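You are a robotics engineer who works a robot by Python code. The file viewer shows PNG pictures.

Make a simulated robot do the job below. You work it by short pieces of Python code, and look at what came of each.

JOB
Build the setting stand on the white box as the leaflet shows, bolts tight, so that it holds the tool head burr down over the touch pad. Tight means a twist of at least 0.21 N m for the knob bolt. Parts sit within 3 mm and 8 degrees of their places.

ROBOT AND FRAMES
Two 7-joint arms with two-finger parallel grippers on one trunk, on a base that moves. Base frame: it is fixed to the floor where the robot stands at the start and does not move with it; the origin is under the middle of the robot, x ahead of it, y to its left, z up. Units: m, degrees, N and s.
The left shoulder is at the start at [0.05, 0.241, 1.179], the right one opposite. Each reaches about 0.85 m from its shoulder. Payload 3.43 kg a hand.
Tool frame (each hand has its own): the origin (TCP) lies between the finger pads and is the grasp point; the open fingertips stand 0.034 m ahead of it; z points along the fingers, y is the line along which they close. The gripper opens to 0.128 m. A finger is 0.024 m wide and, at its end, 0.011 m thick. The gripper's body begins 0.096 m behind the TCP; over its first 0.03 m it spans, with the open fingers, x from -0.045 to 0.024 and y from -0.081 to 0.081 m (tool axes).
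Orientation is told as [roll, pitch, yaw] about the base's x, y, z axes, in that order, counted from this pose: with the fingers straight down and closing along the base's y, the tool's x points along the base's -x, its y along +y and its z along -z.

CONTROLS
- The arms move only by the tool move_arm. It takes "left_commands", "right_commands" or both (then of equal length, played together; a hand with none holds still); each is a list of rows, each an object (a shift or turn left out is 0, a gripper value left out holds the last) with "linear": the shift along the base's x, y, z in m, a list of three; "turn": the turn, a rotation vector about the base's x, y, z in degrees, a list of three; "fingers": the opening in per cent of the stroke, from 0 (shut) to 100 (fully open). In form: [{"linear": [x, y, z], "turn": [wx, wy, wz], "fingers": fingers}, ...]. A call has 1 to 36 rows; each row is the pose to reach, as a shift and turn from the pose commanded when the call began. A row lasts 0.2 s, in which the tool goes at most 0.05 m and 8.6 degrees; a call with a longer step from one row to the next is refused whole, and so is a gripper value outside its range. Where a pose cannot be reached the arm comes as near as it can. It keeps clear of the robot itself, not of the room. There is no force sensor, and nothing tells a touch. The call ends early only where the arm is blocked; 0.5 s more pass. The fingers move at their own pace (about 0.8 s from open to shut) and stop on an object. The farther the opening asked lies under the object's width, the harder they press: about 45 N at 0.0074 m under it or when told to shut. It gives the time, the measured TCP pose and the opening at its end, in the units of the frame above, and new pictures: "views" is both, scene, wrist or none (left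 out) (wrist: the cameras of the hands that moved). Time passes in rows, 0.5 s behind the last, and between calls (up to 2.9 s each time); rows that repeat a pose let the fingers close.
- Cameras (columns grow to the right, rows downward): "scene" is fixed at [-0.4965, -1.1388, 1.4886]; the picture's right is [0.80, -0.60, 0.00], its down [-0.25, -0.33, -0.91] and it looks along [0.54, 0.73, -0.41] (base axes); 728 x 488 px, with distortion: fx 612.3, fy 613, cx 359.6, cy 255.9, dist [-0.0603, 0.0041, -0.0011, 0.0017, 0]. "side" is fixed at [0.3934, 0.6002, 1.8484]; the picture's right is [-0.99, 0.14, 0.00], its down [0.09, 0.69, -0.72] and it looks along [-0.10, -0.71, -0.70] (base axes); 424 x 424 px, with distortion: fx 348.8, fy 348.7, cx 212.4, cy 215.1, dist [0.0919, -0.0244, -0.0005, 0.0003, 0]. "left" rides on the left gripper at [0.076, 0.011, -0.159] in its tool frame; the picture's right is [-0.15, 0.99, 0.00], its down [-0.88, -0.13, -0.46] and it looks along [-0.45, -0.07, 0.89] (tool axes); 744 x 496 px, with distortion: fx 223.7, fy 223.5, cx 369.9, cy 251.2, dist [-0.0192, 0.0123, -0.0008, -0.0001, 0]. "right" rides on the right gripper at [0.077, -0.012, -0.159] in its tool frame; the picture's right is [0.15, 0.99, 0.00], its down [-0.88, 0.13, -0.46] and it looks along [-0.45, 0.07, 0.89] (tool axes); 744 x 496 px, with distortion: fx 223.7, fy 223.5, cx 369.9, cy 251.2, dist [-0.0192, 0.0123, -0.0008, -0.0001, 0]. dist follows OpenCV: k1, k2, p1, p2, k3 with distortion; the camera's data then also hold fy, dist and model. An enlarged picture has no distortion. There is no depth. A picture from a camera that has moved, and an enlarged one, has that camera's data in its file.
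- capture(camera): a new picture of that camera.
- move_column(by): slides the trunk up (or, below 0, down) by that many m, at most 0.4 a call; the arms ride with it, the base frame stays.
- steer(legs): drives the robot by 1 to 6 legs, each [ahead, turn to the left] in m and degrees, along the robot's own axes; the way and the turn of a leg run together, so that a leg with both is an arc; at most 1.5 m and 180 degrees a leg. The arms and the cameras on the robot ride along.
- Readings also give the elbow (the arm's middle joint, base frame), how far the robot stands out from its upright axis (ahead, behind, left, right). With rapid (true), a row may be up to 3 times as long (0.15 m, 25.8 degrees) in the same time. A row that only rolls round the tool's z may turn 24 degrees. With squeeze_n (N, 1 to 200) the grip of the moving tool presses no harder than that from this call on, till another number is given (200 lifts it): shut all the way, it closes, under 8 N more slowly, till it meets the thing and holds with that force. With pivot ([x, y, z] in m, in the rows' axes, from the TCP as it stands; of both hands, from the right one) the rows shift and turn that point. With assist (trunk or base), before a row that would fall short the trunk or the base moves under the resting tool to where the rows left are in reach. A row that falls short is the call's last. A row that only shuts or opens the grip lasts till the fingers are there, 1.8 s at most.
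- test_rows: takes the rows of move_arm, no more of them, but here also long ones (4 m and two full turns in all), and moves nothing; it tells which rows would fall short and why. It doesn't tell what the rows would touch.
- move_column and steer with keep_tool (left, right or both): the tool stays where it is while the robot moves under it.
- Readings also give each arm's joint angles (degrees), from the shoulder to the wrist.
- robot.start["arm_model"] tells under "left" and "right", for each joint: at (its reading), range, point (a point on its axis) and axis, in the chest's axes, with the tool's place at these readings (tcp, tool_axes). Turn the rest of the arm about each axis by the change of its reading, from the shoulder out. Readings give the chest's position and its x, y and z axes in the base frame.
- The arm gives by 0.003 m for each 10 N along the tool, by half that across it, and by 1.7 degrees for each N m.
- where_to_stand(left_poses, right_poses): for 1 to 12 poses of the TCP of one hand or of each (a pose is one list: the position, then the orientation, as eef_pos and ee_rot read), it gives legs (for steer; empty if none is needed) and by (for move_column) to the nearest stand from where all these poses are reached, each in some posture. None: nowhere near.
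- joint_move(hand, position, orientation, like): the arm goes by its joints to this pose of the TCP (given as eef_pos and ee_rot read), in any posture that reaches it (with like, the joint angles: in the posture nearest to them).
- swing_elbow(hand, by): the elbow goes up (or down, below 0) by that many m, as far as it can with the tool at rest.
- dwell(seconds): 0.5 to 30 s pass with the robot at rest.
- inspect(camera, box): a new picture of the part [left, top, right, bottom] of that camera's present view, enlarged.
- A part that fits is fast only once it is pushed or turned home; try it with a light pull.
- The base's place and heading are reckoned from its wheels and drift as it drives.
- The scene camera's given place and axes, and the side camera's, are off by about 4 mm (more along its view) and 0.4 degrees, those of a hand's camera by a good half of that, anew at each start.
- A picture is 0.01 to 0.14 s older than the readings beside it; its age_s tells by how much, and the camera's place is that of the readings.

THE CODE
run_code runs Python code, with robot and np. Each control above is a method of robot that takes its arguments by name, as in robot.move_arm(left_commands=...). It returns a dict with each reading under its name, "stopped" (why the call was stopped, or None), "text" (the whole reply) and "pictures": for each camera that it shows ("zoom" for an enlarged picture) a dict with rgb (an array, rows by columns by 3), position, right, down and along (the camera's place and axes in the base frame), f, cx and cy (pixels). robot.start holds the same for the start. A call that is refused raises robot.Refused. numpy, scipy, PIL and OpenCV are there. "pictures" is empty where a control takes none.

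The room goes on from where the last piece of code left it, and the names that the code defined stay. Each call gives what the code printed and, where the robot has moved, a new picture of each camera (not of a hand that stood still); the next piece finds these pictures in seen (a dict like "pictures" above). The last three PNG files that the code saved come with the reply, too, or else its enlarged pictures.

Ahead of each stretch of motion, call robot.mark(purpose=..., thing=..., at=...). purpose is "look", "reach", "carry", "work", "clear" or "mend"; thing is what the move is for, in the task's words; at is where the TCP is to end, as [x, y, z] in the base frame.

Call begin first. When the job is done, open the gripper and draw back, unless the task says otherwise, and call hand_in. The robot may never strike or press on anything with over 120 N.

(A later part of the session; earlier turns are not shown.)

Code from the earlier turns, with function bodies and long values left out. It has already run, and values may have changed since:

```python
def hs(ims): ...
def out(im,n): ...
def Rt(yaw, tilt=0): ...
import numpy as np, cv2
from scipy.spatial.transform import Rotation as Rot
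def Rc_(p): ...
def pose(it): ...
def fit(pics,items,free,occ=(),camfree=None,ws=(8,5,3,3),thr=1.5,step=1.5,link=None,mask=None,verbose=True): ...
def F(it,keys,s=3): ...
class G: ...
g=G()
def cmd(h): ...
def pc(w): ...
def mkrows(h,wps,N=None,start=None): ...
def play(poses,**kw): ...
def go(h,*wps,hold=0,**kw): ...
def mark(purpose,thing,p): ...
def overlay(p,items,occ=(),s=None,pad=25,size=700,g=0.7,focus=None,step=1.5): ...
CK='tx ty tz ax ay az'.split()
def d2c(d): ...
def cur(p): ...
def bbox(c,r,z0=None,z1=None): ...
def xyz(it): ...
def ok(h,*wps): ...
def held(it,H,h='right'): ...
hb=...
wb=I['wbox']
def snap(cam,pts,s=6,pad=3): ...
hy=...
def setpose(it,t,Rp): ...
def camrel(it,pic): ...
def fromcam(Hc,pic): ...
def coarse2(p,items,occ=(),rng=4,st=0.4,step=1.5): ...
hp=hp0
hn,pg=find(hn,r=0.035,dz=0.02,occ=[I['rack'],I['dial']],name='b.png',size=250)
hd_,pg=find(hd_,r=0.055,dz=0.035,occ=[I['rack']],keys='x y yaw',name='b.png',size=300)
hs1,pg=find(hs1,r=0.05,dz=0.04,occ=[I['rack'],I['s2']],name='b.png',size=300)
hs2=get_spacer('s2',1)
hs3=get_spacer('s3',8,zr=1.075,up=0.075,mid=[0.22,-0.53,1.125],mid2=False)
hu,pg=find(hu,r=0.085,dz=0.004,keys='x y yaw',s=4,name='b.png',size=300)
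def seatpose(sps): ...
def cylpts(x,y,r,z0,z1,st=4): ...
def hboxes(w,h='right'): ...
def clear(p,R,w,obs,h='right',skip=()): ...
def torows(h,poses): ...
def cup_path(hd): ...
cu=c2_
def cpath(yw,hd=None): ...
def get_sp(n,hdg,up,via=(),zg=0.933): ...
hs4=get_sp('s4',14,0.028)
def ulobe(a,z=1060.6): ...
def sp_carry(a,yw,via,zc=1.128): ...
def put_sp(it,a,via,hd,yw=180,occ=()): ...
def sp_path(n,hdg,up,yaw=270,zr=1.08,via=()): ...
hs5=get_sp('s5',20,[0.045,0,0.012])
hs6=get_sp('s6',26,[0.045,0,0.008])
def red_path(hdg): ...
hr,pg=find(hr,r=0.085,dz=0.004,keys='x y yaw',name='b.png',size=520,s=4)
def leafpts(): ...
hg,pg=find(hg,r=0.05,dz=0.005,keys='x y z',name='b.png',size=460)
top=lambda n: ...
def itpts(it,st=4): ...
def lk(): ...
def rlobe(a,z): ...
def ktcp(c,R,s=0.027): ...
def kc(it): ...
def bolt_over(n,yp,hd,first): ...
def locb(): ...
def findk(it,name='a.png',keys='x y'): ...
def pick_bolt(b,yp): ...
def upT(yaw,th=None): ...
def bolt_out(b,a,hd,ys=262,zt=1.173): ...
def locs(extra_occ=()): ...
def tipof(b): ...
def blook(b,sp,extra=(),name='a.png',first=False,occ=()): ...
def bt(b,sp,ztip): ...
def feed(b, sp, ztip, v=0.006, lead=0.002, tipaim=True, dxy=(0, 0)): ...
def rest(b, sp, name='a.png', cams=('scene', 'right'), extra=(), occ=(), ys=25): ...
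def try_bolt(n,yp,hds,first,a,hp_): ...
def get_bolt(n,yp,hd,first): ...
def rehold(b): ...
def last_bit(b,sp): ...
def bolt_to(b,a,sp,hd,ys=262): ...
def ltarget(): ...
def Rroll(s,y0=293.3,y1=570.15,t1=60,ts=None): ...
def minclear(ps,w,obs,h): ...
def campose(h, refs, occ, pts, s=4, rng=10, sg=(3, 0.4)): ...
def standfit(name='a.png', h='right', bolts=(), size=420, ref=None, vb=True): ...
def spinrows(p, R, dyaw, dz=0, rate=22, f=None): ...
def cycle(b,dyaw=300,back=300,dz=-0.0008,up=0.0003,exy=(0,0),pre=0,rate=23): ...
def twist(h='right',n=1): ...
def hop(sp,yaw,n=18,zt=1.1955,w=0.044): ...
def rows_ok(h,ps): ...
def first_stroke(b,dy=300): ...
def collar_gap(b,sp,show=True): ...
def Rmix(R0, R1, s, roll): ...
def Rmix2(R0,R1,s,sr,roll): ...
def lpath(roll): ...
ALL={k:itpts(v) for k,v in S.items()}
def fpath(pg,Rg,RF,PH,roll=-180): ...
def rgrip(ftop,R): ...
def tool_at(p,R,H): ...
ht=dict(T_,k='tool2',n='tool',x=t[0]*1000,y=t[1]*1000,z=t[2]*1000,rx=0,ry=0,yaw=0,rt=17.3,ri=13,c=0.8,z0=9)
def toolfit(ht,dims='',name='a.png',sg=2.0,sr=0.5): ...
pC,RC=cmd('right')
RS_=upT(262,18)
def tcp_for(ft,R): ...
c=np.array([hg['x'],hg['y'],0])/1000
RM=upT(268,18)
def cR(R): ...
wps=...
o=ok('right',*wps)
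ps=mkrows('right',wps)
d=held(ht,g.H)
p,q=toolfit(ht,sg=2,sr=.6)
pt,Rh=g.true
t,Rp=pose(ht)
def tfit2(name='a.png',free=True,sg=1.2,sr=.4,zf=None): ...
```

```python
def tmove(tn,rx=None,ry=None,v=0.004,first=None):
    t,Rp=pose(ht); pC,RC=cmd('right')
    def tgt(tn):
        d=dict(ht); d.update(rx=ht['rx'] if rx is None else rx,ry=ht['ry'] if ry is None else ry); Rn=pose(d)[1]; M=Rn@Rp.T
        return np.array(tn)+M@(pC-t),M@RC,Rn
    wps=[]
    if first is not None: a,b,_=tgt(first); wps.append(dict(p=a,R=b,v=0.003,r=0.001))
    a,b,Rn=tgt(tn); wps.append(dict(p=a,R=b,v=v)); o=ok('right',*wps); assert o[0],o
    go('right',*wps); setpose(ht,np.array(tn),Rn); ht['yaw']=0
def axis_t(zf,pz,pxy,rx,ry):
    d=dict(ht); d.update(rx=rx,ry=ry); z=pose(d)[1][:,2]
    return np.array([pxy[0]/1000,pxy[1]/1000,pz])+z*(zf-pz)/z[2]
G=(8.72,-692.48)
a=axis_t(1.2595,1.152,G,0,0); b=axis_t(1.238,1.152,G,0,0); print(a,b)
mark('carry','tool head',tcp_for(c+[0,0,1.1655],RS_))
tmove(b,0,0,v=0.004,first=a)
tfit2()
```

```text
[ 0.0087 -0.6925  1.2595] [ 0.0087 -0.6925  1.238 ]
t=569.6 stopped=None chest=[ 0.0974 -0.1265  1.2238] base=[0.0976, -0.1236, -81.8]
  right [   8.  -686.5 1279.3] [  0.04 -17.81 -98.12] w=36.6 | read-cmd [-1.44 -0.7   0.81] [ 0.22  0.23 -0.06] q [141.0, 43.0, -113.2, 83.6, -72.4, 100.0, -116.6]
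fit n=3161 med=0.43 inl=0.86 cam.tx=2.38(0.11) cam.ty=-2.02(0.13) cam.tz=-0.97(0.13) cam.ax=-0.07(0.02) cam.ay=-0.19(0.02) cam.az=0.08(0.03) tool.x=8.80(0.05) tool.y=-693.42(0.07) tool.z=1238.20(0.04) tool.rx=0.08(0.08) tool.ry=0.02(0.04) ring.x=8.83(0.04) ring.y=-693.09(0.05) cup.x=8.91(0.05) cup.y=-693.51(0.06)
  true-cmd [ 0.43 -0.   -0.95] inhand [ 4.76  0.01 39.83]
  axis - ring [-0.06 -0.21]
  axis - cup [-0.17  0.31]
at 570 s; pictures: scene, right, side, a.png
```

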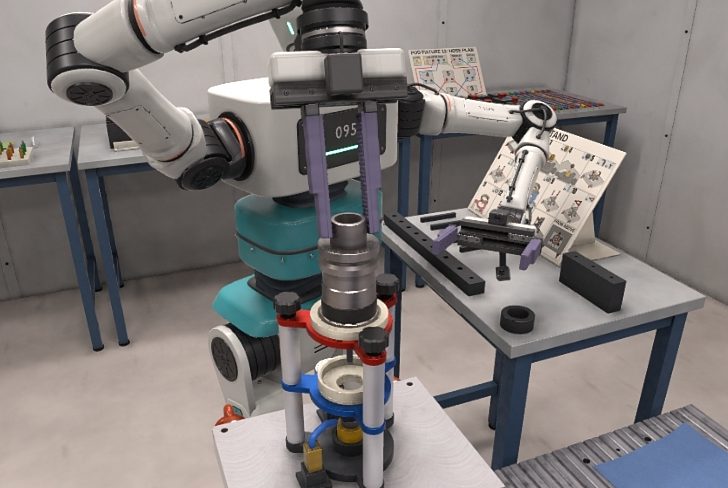

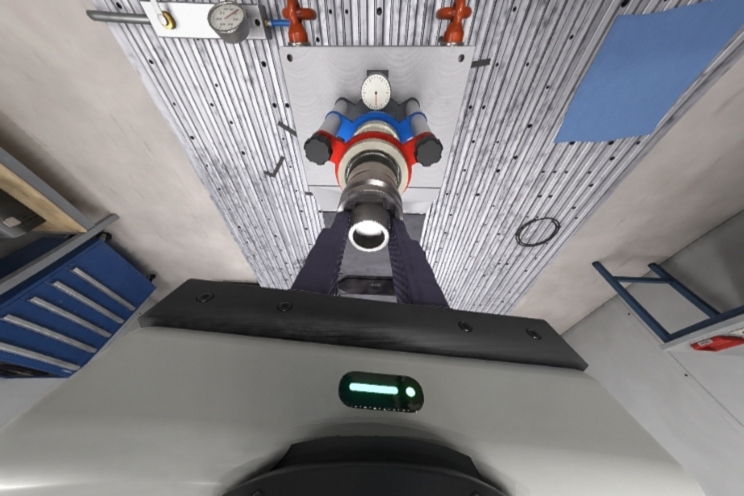

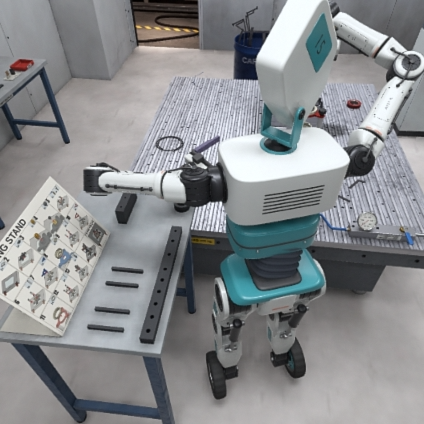

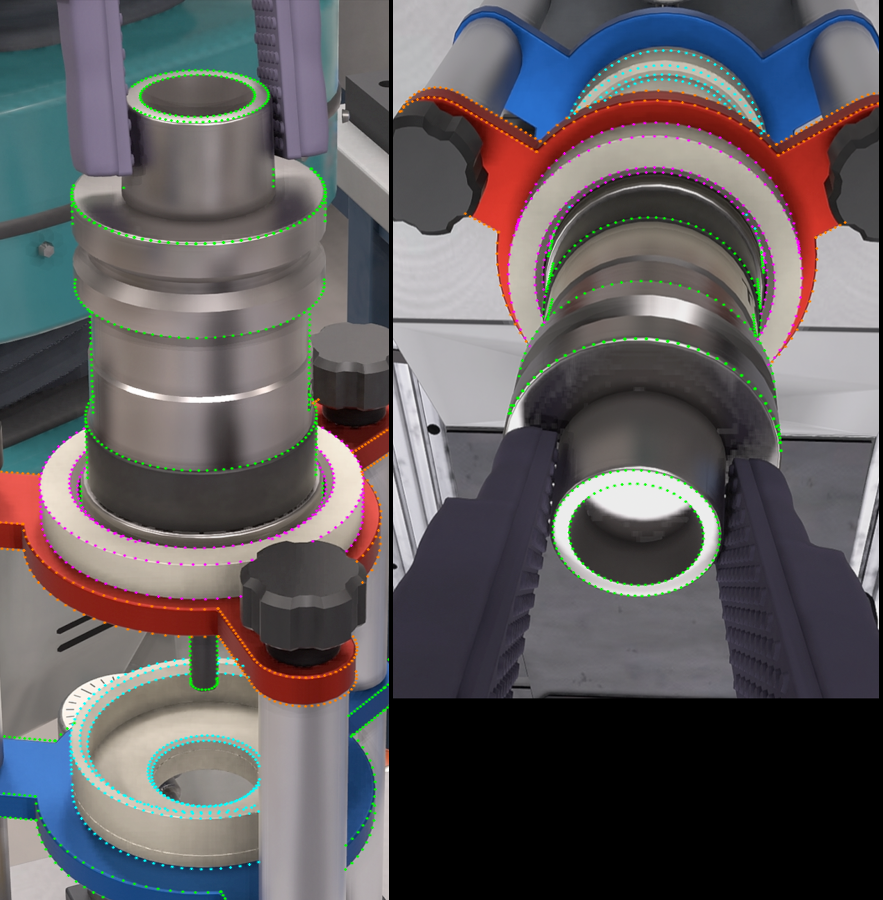

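```python
hg.update(x=g.G['x'],y=g.G['y'])
b=axis_t(1.186,1.11,(8.87,-693.25),0,0)
tmove(b,0,0,v=0.007)
tfit2(zf=(1.0,1.215))
```

```text
t=571.7 stopped=None chest=[ 0.0979 -0.1249  1.2244] base=[0.0976, -0.1236, -81.8]
  right [   7.7 -687.3 1227. ] [  0.04 -17.81 -98.02] w=36.6 | read-cmd [-1.79 -1.73  0.72] [0.3  0.25 0.04] q [138.2, 47.0, -115.5, 92.1, -75.1, 94.3, -112.3]
fit n=3134 med=0.51 inl=0.82 cam.tx=2.09(0.12) cam.ty=-1.87(0.11) cam.tz=0.20(0.11) cam.ax=-0.06(0.02) cam.ay=-0.18(0.03) cam.az=0.07(0.02) tool.x=8.27(0.04) tool.y=-693.47(0.06) tool.z=1185.72(0.04) tool.rx=-0.02(0.08) tool.ry=0.08(0.05) ring.x=9.02(0.04) ring.y=-693.04(0.05) cup.x=8.94(0.05) cup.y=-693.34(0.08)
  true-cmd [-0.16 -0.47 -1.49] inhand [ 4.85  0.   39.52]
  axis - ring [-0.79 -0.44]
  axis - cup [-0.82 -0.17]
at 572 s; pictures: scene, right, side, a.png
```

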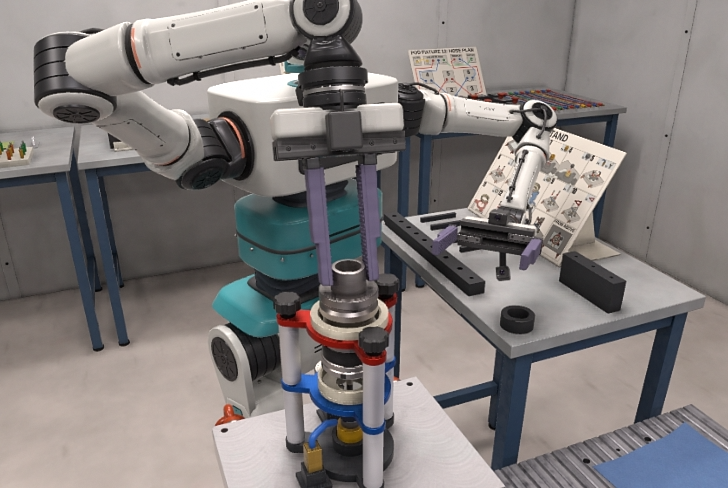

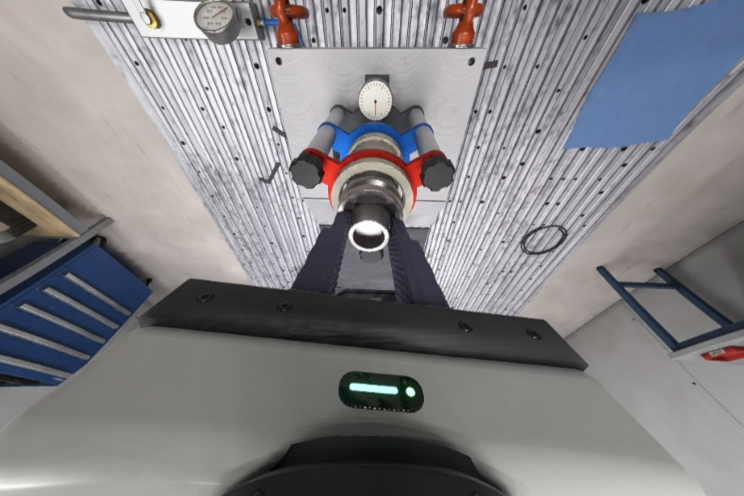

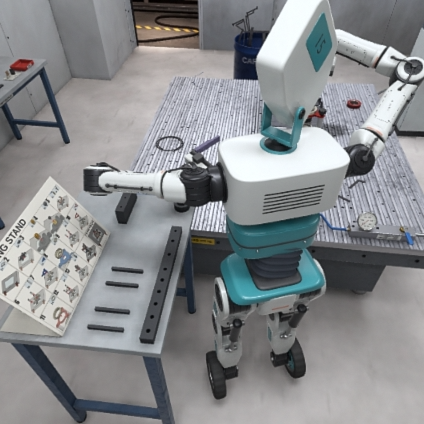

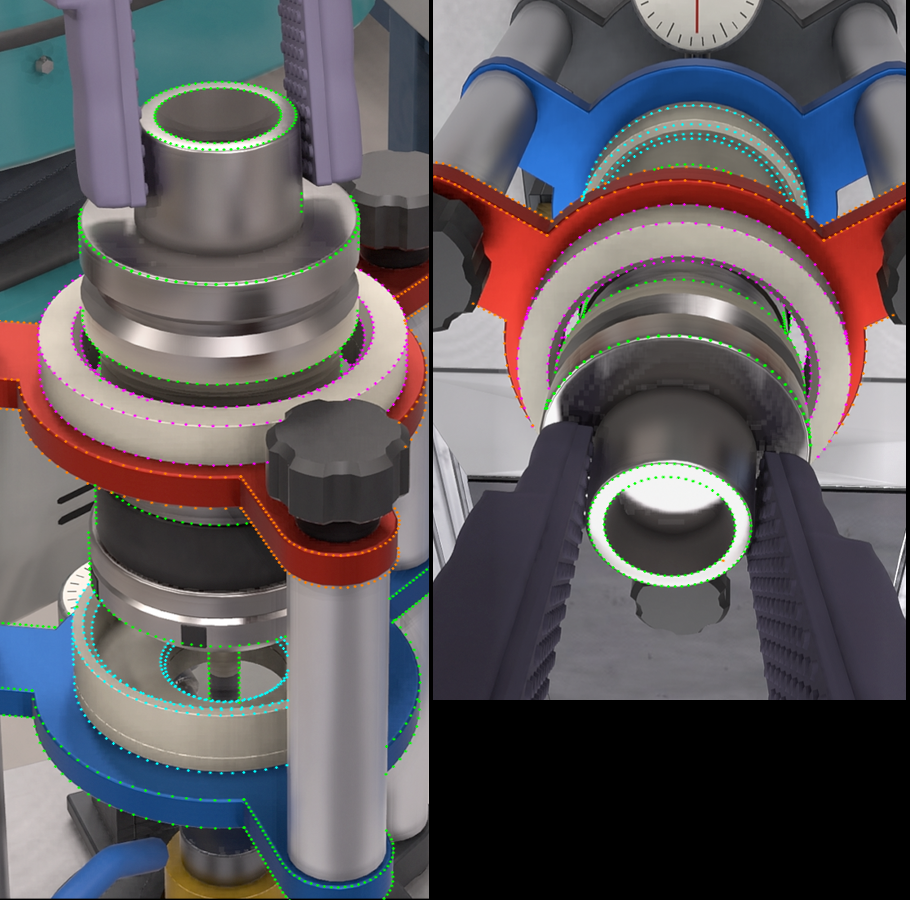

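```python
print({k:(round(v,1) if isinstance(v,float) else v) for k,v in hp.items() if k!='R0'}); print({k:(round(v,1) if isinstance(v,float) else v) for k,v in cu.items() if k!='R0'})
pt,Rh=g.true
for w in (37,50): print(w,{k:v for k,v in clear(pt-[0,0,0.021],Rh,w/1000,ALL,'right').items() if v[0]<30})
```

```text
{'k': 'pad', 'x': np.float64(8.0), 'y': np.float64(-693.2), 'z': 1005.4, 'R': 12, 'h': 9.4, 'r': 4.0, 'l': 11.9, 'c': 1, 'rx': 0, 'ry': 0, 'yaw': np.float64(-44.7)}
{'k': 'cup', 'x': 8.9, 'y': -693.5, 'z': 1060.6, 'R': 36.8, 'ri': 32.2, 'h': 16.3, 'f': 4.4, 'rh': 14.9, 'r': 20, 'l': 7.8, 'c': 2.0, 'c2': 1.0, 'rx': 0, 'ry': 0, 'yaw': np.float64(-85.0)}
37 {'red': (21.1, 'f+'), 'ring': (11.0, 'f-'), 'k3': (22.4, 'f-'), 'k1': (25.9, 'f+')}
50 {'red': (21.1, 'f-'), 'ring': (11.0, 'f+'), 'k3': (16.7, 'f-'), 'k1': (22.5, 'f+')}
at 572 s; pictures: none, as the robot has not moved
```

```python
a=axis_t(1.1845,1.11,(8.98,-693.2),0,0); b=axis_t(1.1628,1.11,(8.98,-693.2),0,0)
tmove(b,0,0,v=0.0035,first=a)
ht['z']=1165.5
tfit2(zf=(1.0,1.2))
```

```text
t=573.3 stopped=None chest=[ 0.0971 -0.125   1.2245] base=[0.0976, -0.1236, -81.8]
  right [  10.3 -686.8 1206.4] [  0.14 -18.21 -98.03] w=36.6 | read-cmd [ 0.12 -1.51  3.04] [-0.13  0.29  0.07] q [137.7, 48.0, -117.1, 95.2, -76.3, 91.6, -110.5]
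fit n=3118 med=0.47 inl=0.82 cam.tx=0.79(0.11) cam.ty=-3.14(0.10) cam.tz=0.46(0.09) cam.ax=-0.09(0.02) cam.ay=-0.03(0.03) cam.az=0.06(0.02) tool.x=9.91(0.04) tool.y=-693.28(0.05) tool.z=1165.67(0.04) tool.rx=-0.06(0.07) tool.ry=-0.03(0.06) ring.x=9.36(0.04) ring.y=-692.90(0.05) cup.x=9.24(0.05) cup.y=-692.96(0.06)
  true-cmd [ 0.77 -0.34  1.28] inhand [ 4.92 -0.02 39.46]
  axis - ring [ 0.56 -0.4 ]
  axis - cup [ 0.71 -0.42]
at 573 s; pictures: scene, right, side, a.png
```

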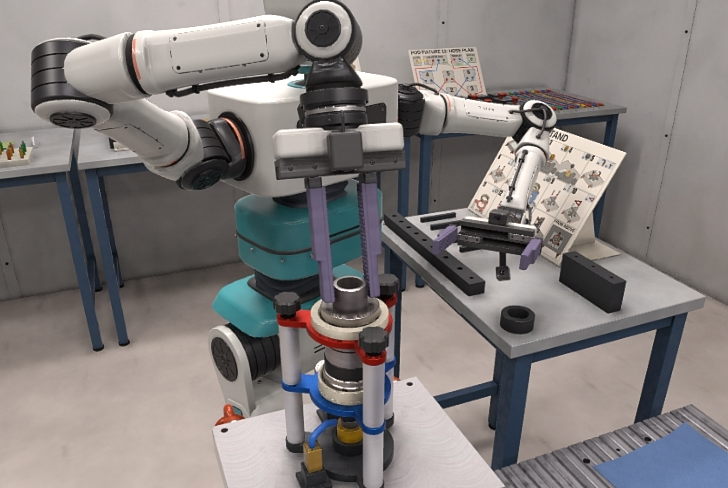

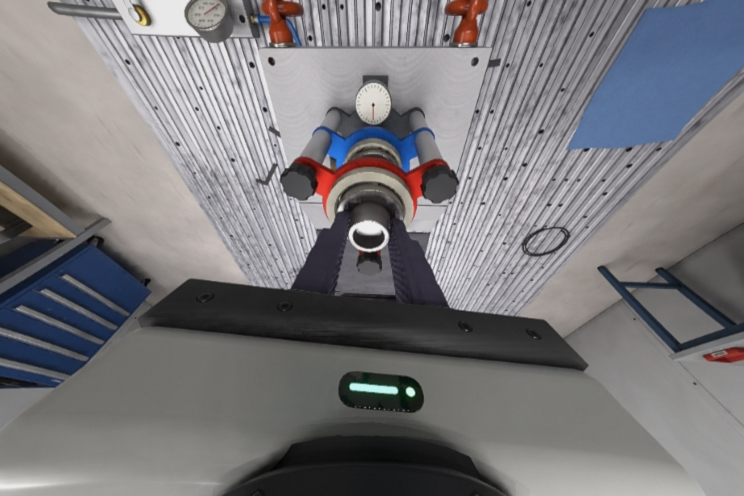

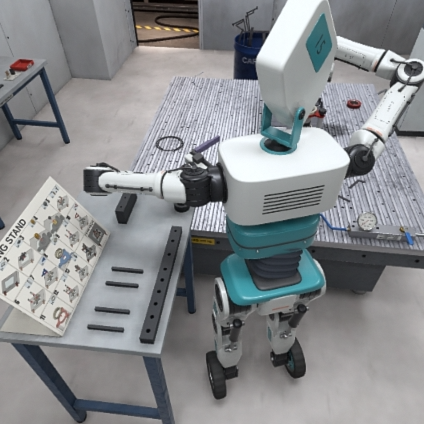

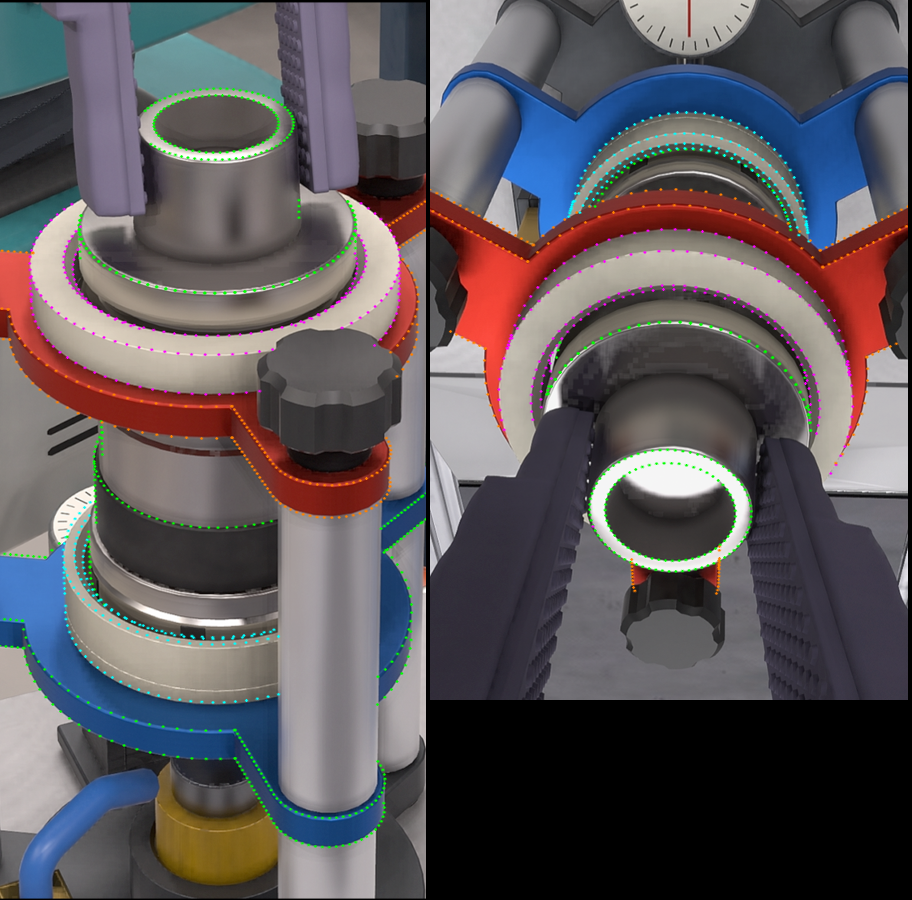

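```python
pC,RC=cmd('right'); p1=pC+[-0.0006,0.0002,-0.0035]
pE=np.array([0.012,-0.615,1.305])
up=[dict(p=p1+[0,0.002,0.075],R=RC,v=0.02,r=0.03,f=pc(0.054)),dict(p=pE,R=RC,v=0.03,f=pc(0.09))]
o=ok('right',dict(p=p1,R=RC,v=0.002),*up); print(o); assert o[0]
go('right',dict(p=p1,R=RC,v=0.002))
mark('clear','tool head',pE)
play({'right':[(p1,RC,pc(0.054))]})
assert g.last['right_width']>0.048
go('right',*up)
```

```text
(True, 'every row is in reach', 8)
t=573.9 stopped=None chest=[ 0.0973 -0.1244  1.2252] base=[0.0976, -0.1236, -81.8]
  right [   9.3 -686.2 1206.4] [  0.44 -18.51 -98.13] w=36.6 | read-cmd [-0.24 -1.11  6.54] [-0.46  0.05  0.06] q [137.7, 48.5, -117.0, 95.7, -76.7, 91.3, -110.3]
t=574.7 stopped=None chest=[ 0.0986 -0.1246  1.2237] base=[0.0976, -0.1235, -81.8]
  right [   9.4 -684.9 1202.5] [  0.44 -18.21 -98.23] w=53.7 | read-cmd [-0.12  0.15  2.64] [-0.17  0.   -0.04] q [137.2, 48.7, -117.1, 95.9, -76.6, 91.0, -110.2]
t=577.1 stopped=None chest=[ 0.0984 -0.1249  1.2236] base=[0.0976, -0.1236, -81.8]
  right [  11.6 -615.4 1305.5] [  0.54 -18.11 -98.02] w=89.6 | read-cmd [-0.4  -0.43  0.51] [-0.08 -0.1   0.19] q [149.1, 45.2, -111.6, 94.0, -66.2, 104.2, -108.0]
at 577 s; pictures: scene, right, side
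```

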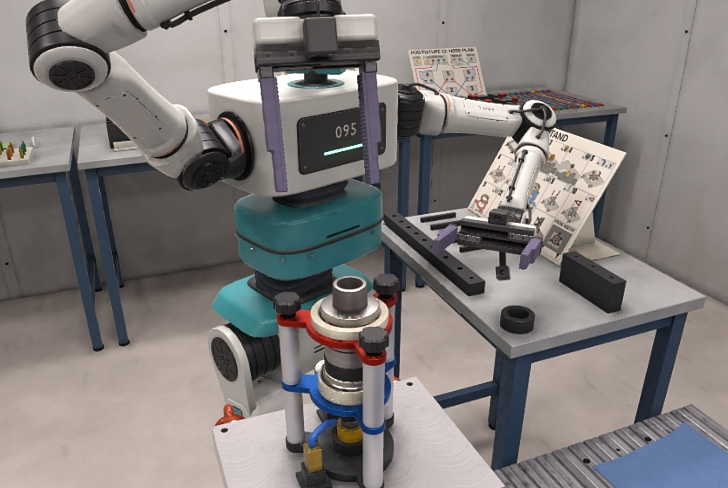

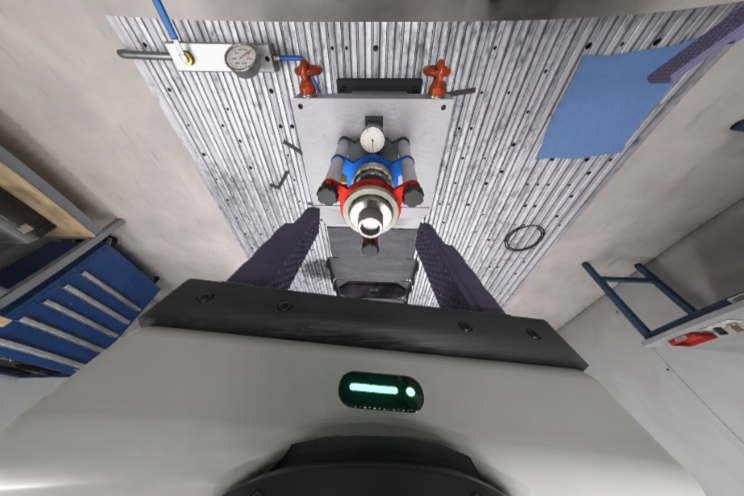

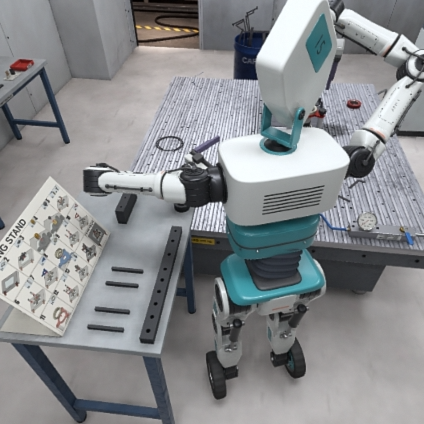

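```python
c_=xyz(hb); ht.update(z=1165.6)
sc=snap('scene',bbox(c_,0.09,0.955,1.195),6)
p=snap('right',np.vstack([bbox(c_,0.09,1.13,1.2),bbox(c_,0.15,0.955,0.97)]),5)
q=dict(p); c0=cur(p); q.pop('tcp'); q['occ']=[c0['occ'][0]]; sc['occ']=[]
A=dict(k='cal',n='cam',**{k:0 for k in CK})
def link(): q['adj']=d2c(A)
link()
parts=[dict(x) for x in (hb,hy,hp,hn,hd_,hs1,hs2,hs3,hu,cu,hs4,hs5,hs6,hr,hg)]+[dict(b) for b in g.inb]+[dict(ht)]
sh=coarse2(q,[hr,hg,wb]+g.inb,[ht],5,0.5,3); A.update(zip(CK[:3],Rc_(cur(q)).T@(-sh))); link()
fit([q],parts+[wb],F(A,'tx ty tz',2)+F(A,'ax ay az',.25),link=link,ws=(8,5,3),step=3,verbose=False)
P={x.get('n',x['k']):x for x in parts}; old={k:(v['x'],v['y'],v['z']) for k,v in P.items()}
free=[parts[0],parts[8],parts[9],parts[13],parts[14],parts[-1]]
fit([sc,q],parts+[wb],F(A,'tx ty tz',2)+F(A,'ax ay az',.25)+sum([F(x,'x y z',1.0) for x in free],[])+F(parts[-1],'rx ry',.5)+F(parts[0],'yaw',1)+F(parts[13],'yaw',1),link=link,ws=(6,4,2,2),step=2)
for x in free: print(x.get('n',x['k']),np.round([x['x'],x['y'],x['z']],1),round(x.get('yaw',0),1))
out(hs([overlay(sc,parts,size=950,g=0.8),overlay(q,parts+[wb],size=800,g=0.9)]),'a.png')
z=robot.inspect(camera='scene',box=[455,115,635,270]); from PIL import Image; Image.fromarray(z['pictures']['zoom']['rgb']).save('b.png')
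z=robot.inspect(camera='side',box=[0,170,120,345]); Image.fromarray(z['pictures']['zoom']['rgb']).resize((640,930)).save('c.png')
```

```text
fit n=4484 med=0.41 inl=0.86 cam.tx=1.53(0.19) cam.ty=-2.06(0.21) cam.tz=0.44(0.16) cam.ax=-0.03(0.03) cam.ay=-0.02(0.03) cam.az=0.08(0.02) base.x=9.01(0.05) base.y=-692.63(0.08) base.z=959.09(0.10) blue.x=8.92(0.06) blue.y=-692.64(0.07) blue.z=1052.57(0.08) cup.x=9.27(0.06) cup.y=-693.06(0.08) cup.z=1059.94(0.09) red.x=8.82(0.06) red.y=-692.44(0.08) red.z=1139.05(0.07) ring.x=9.24(0.05) ring.y=-693.03(0.08) ring.z=1146.79(0.06) tool.x=9.74(0.05) tool.y=-693.65(0.08) tool.z=1165.63(0.06) tool.rx=0.12(0.09) tool.ry=-0.12(0.06) base.yaw=-89.95(0.05) red.yaw=-90.10(0.05)
base [   9.  -692.6  959.1] -90.0
blue [   8.9 -692.6 1052.6] -90.1
cup [   9.3 -693.1 1059.9] -85.0
red [   8.8 -692.4 1139.1] -90.1
ring [   9.2 -693.  1146.8] -85.8
tool [   9.7 -693.6 1165.6] 0
at 577 s; pictures: a.png, b.png, c.png
```

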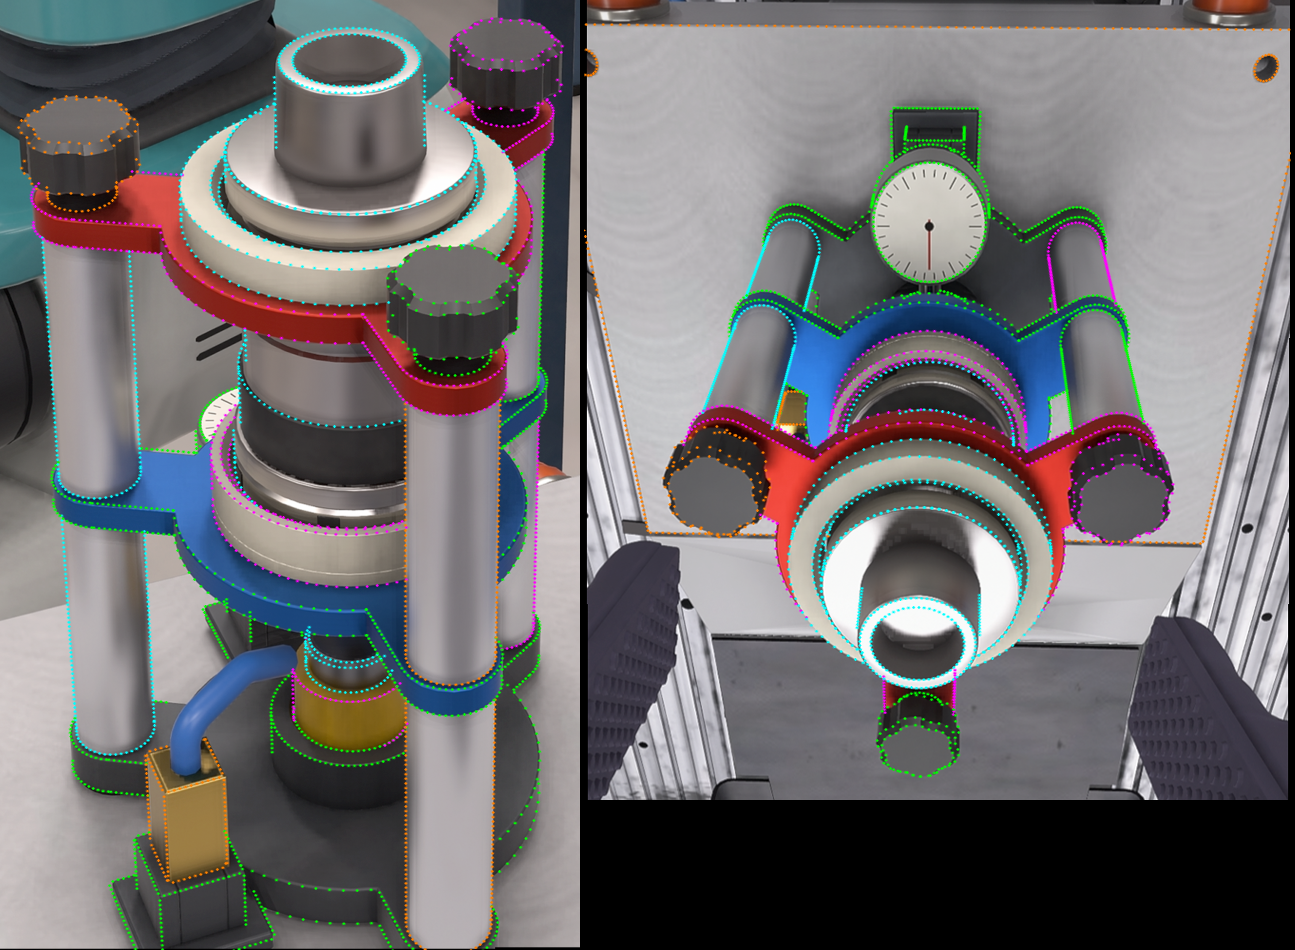

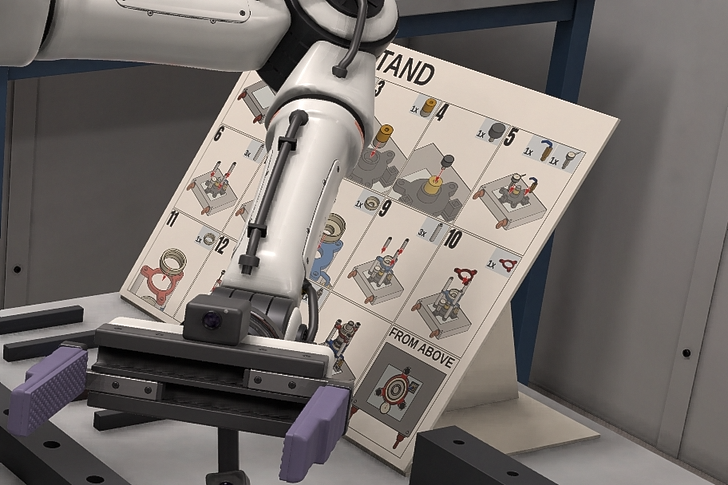

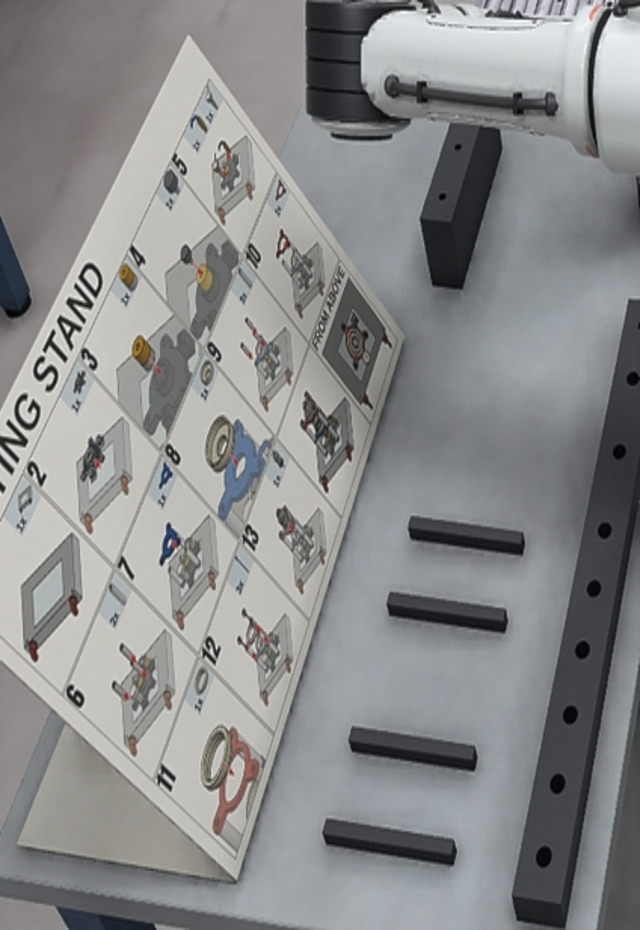

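Request:
hand_in()

```text
Handed in.
```

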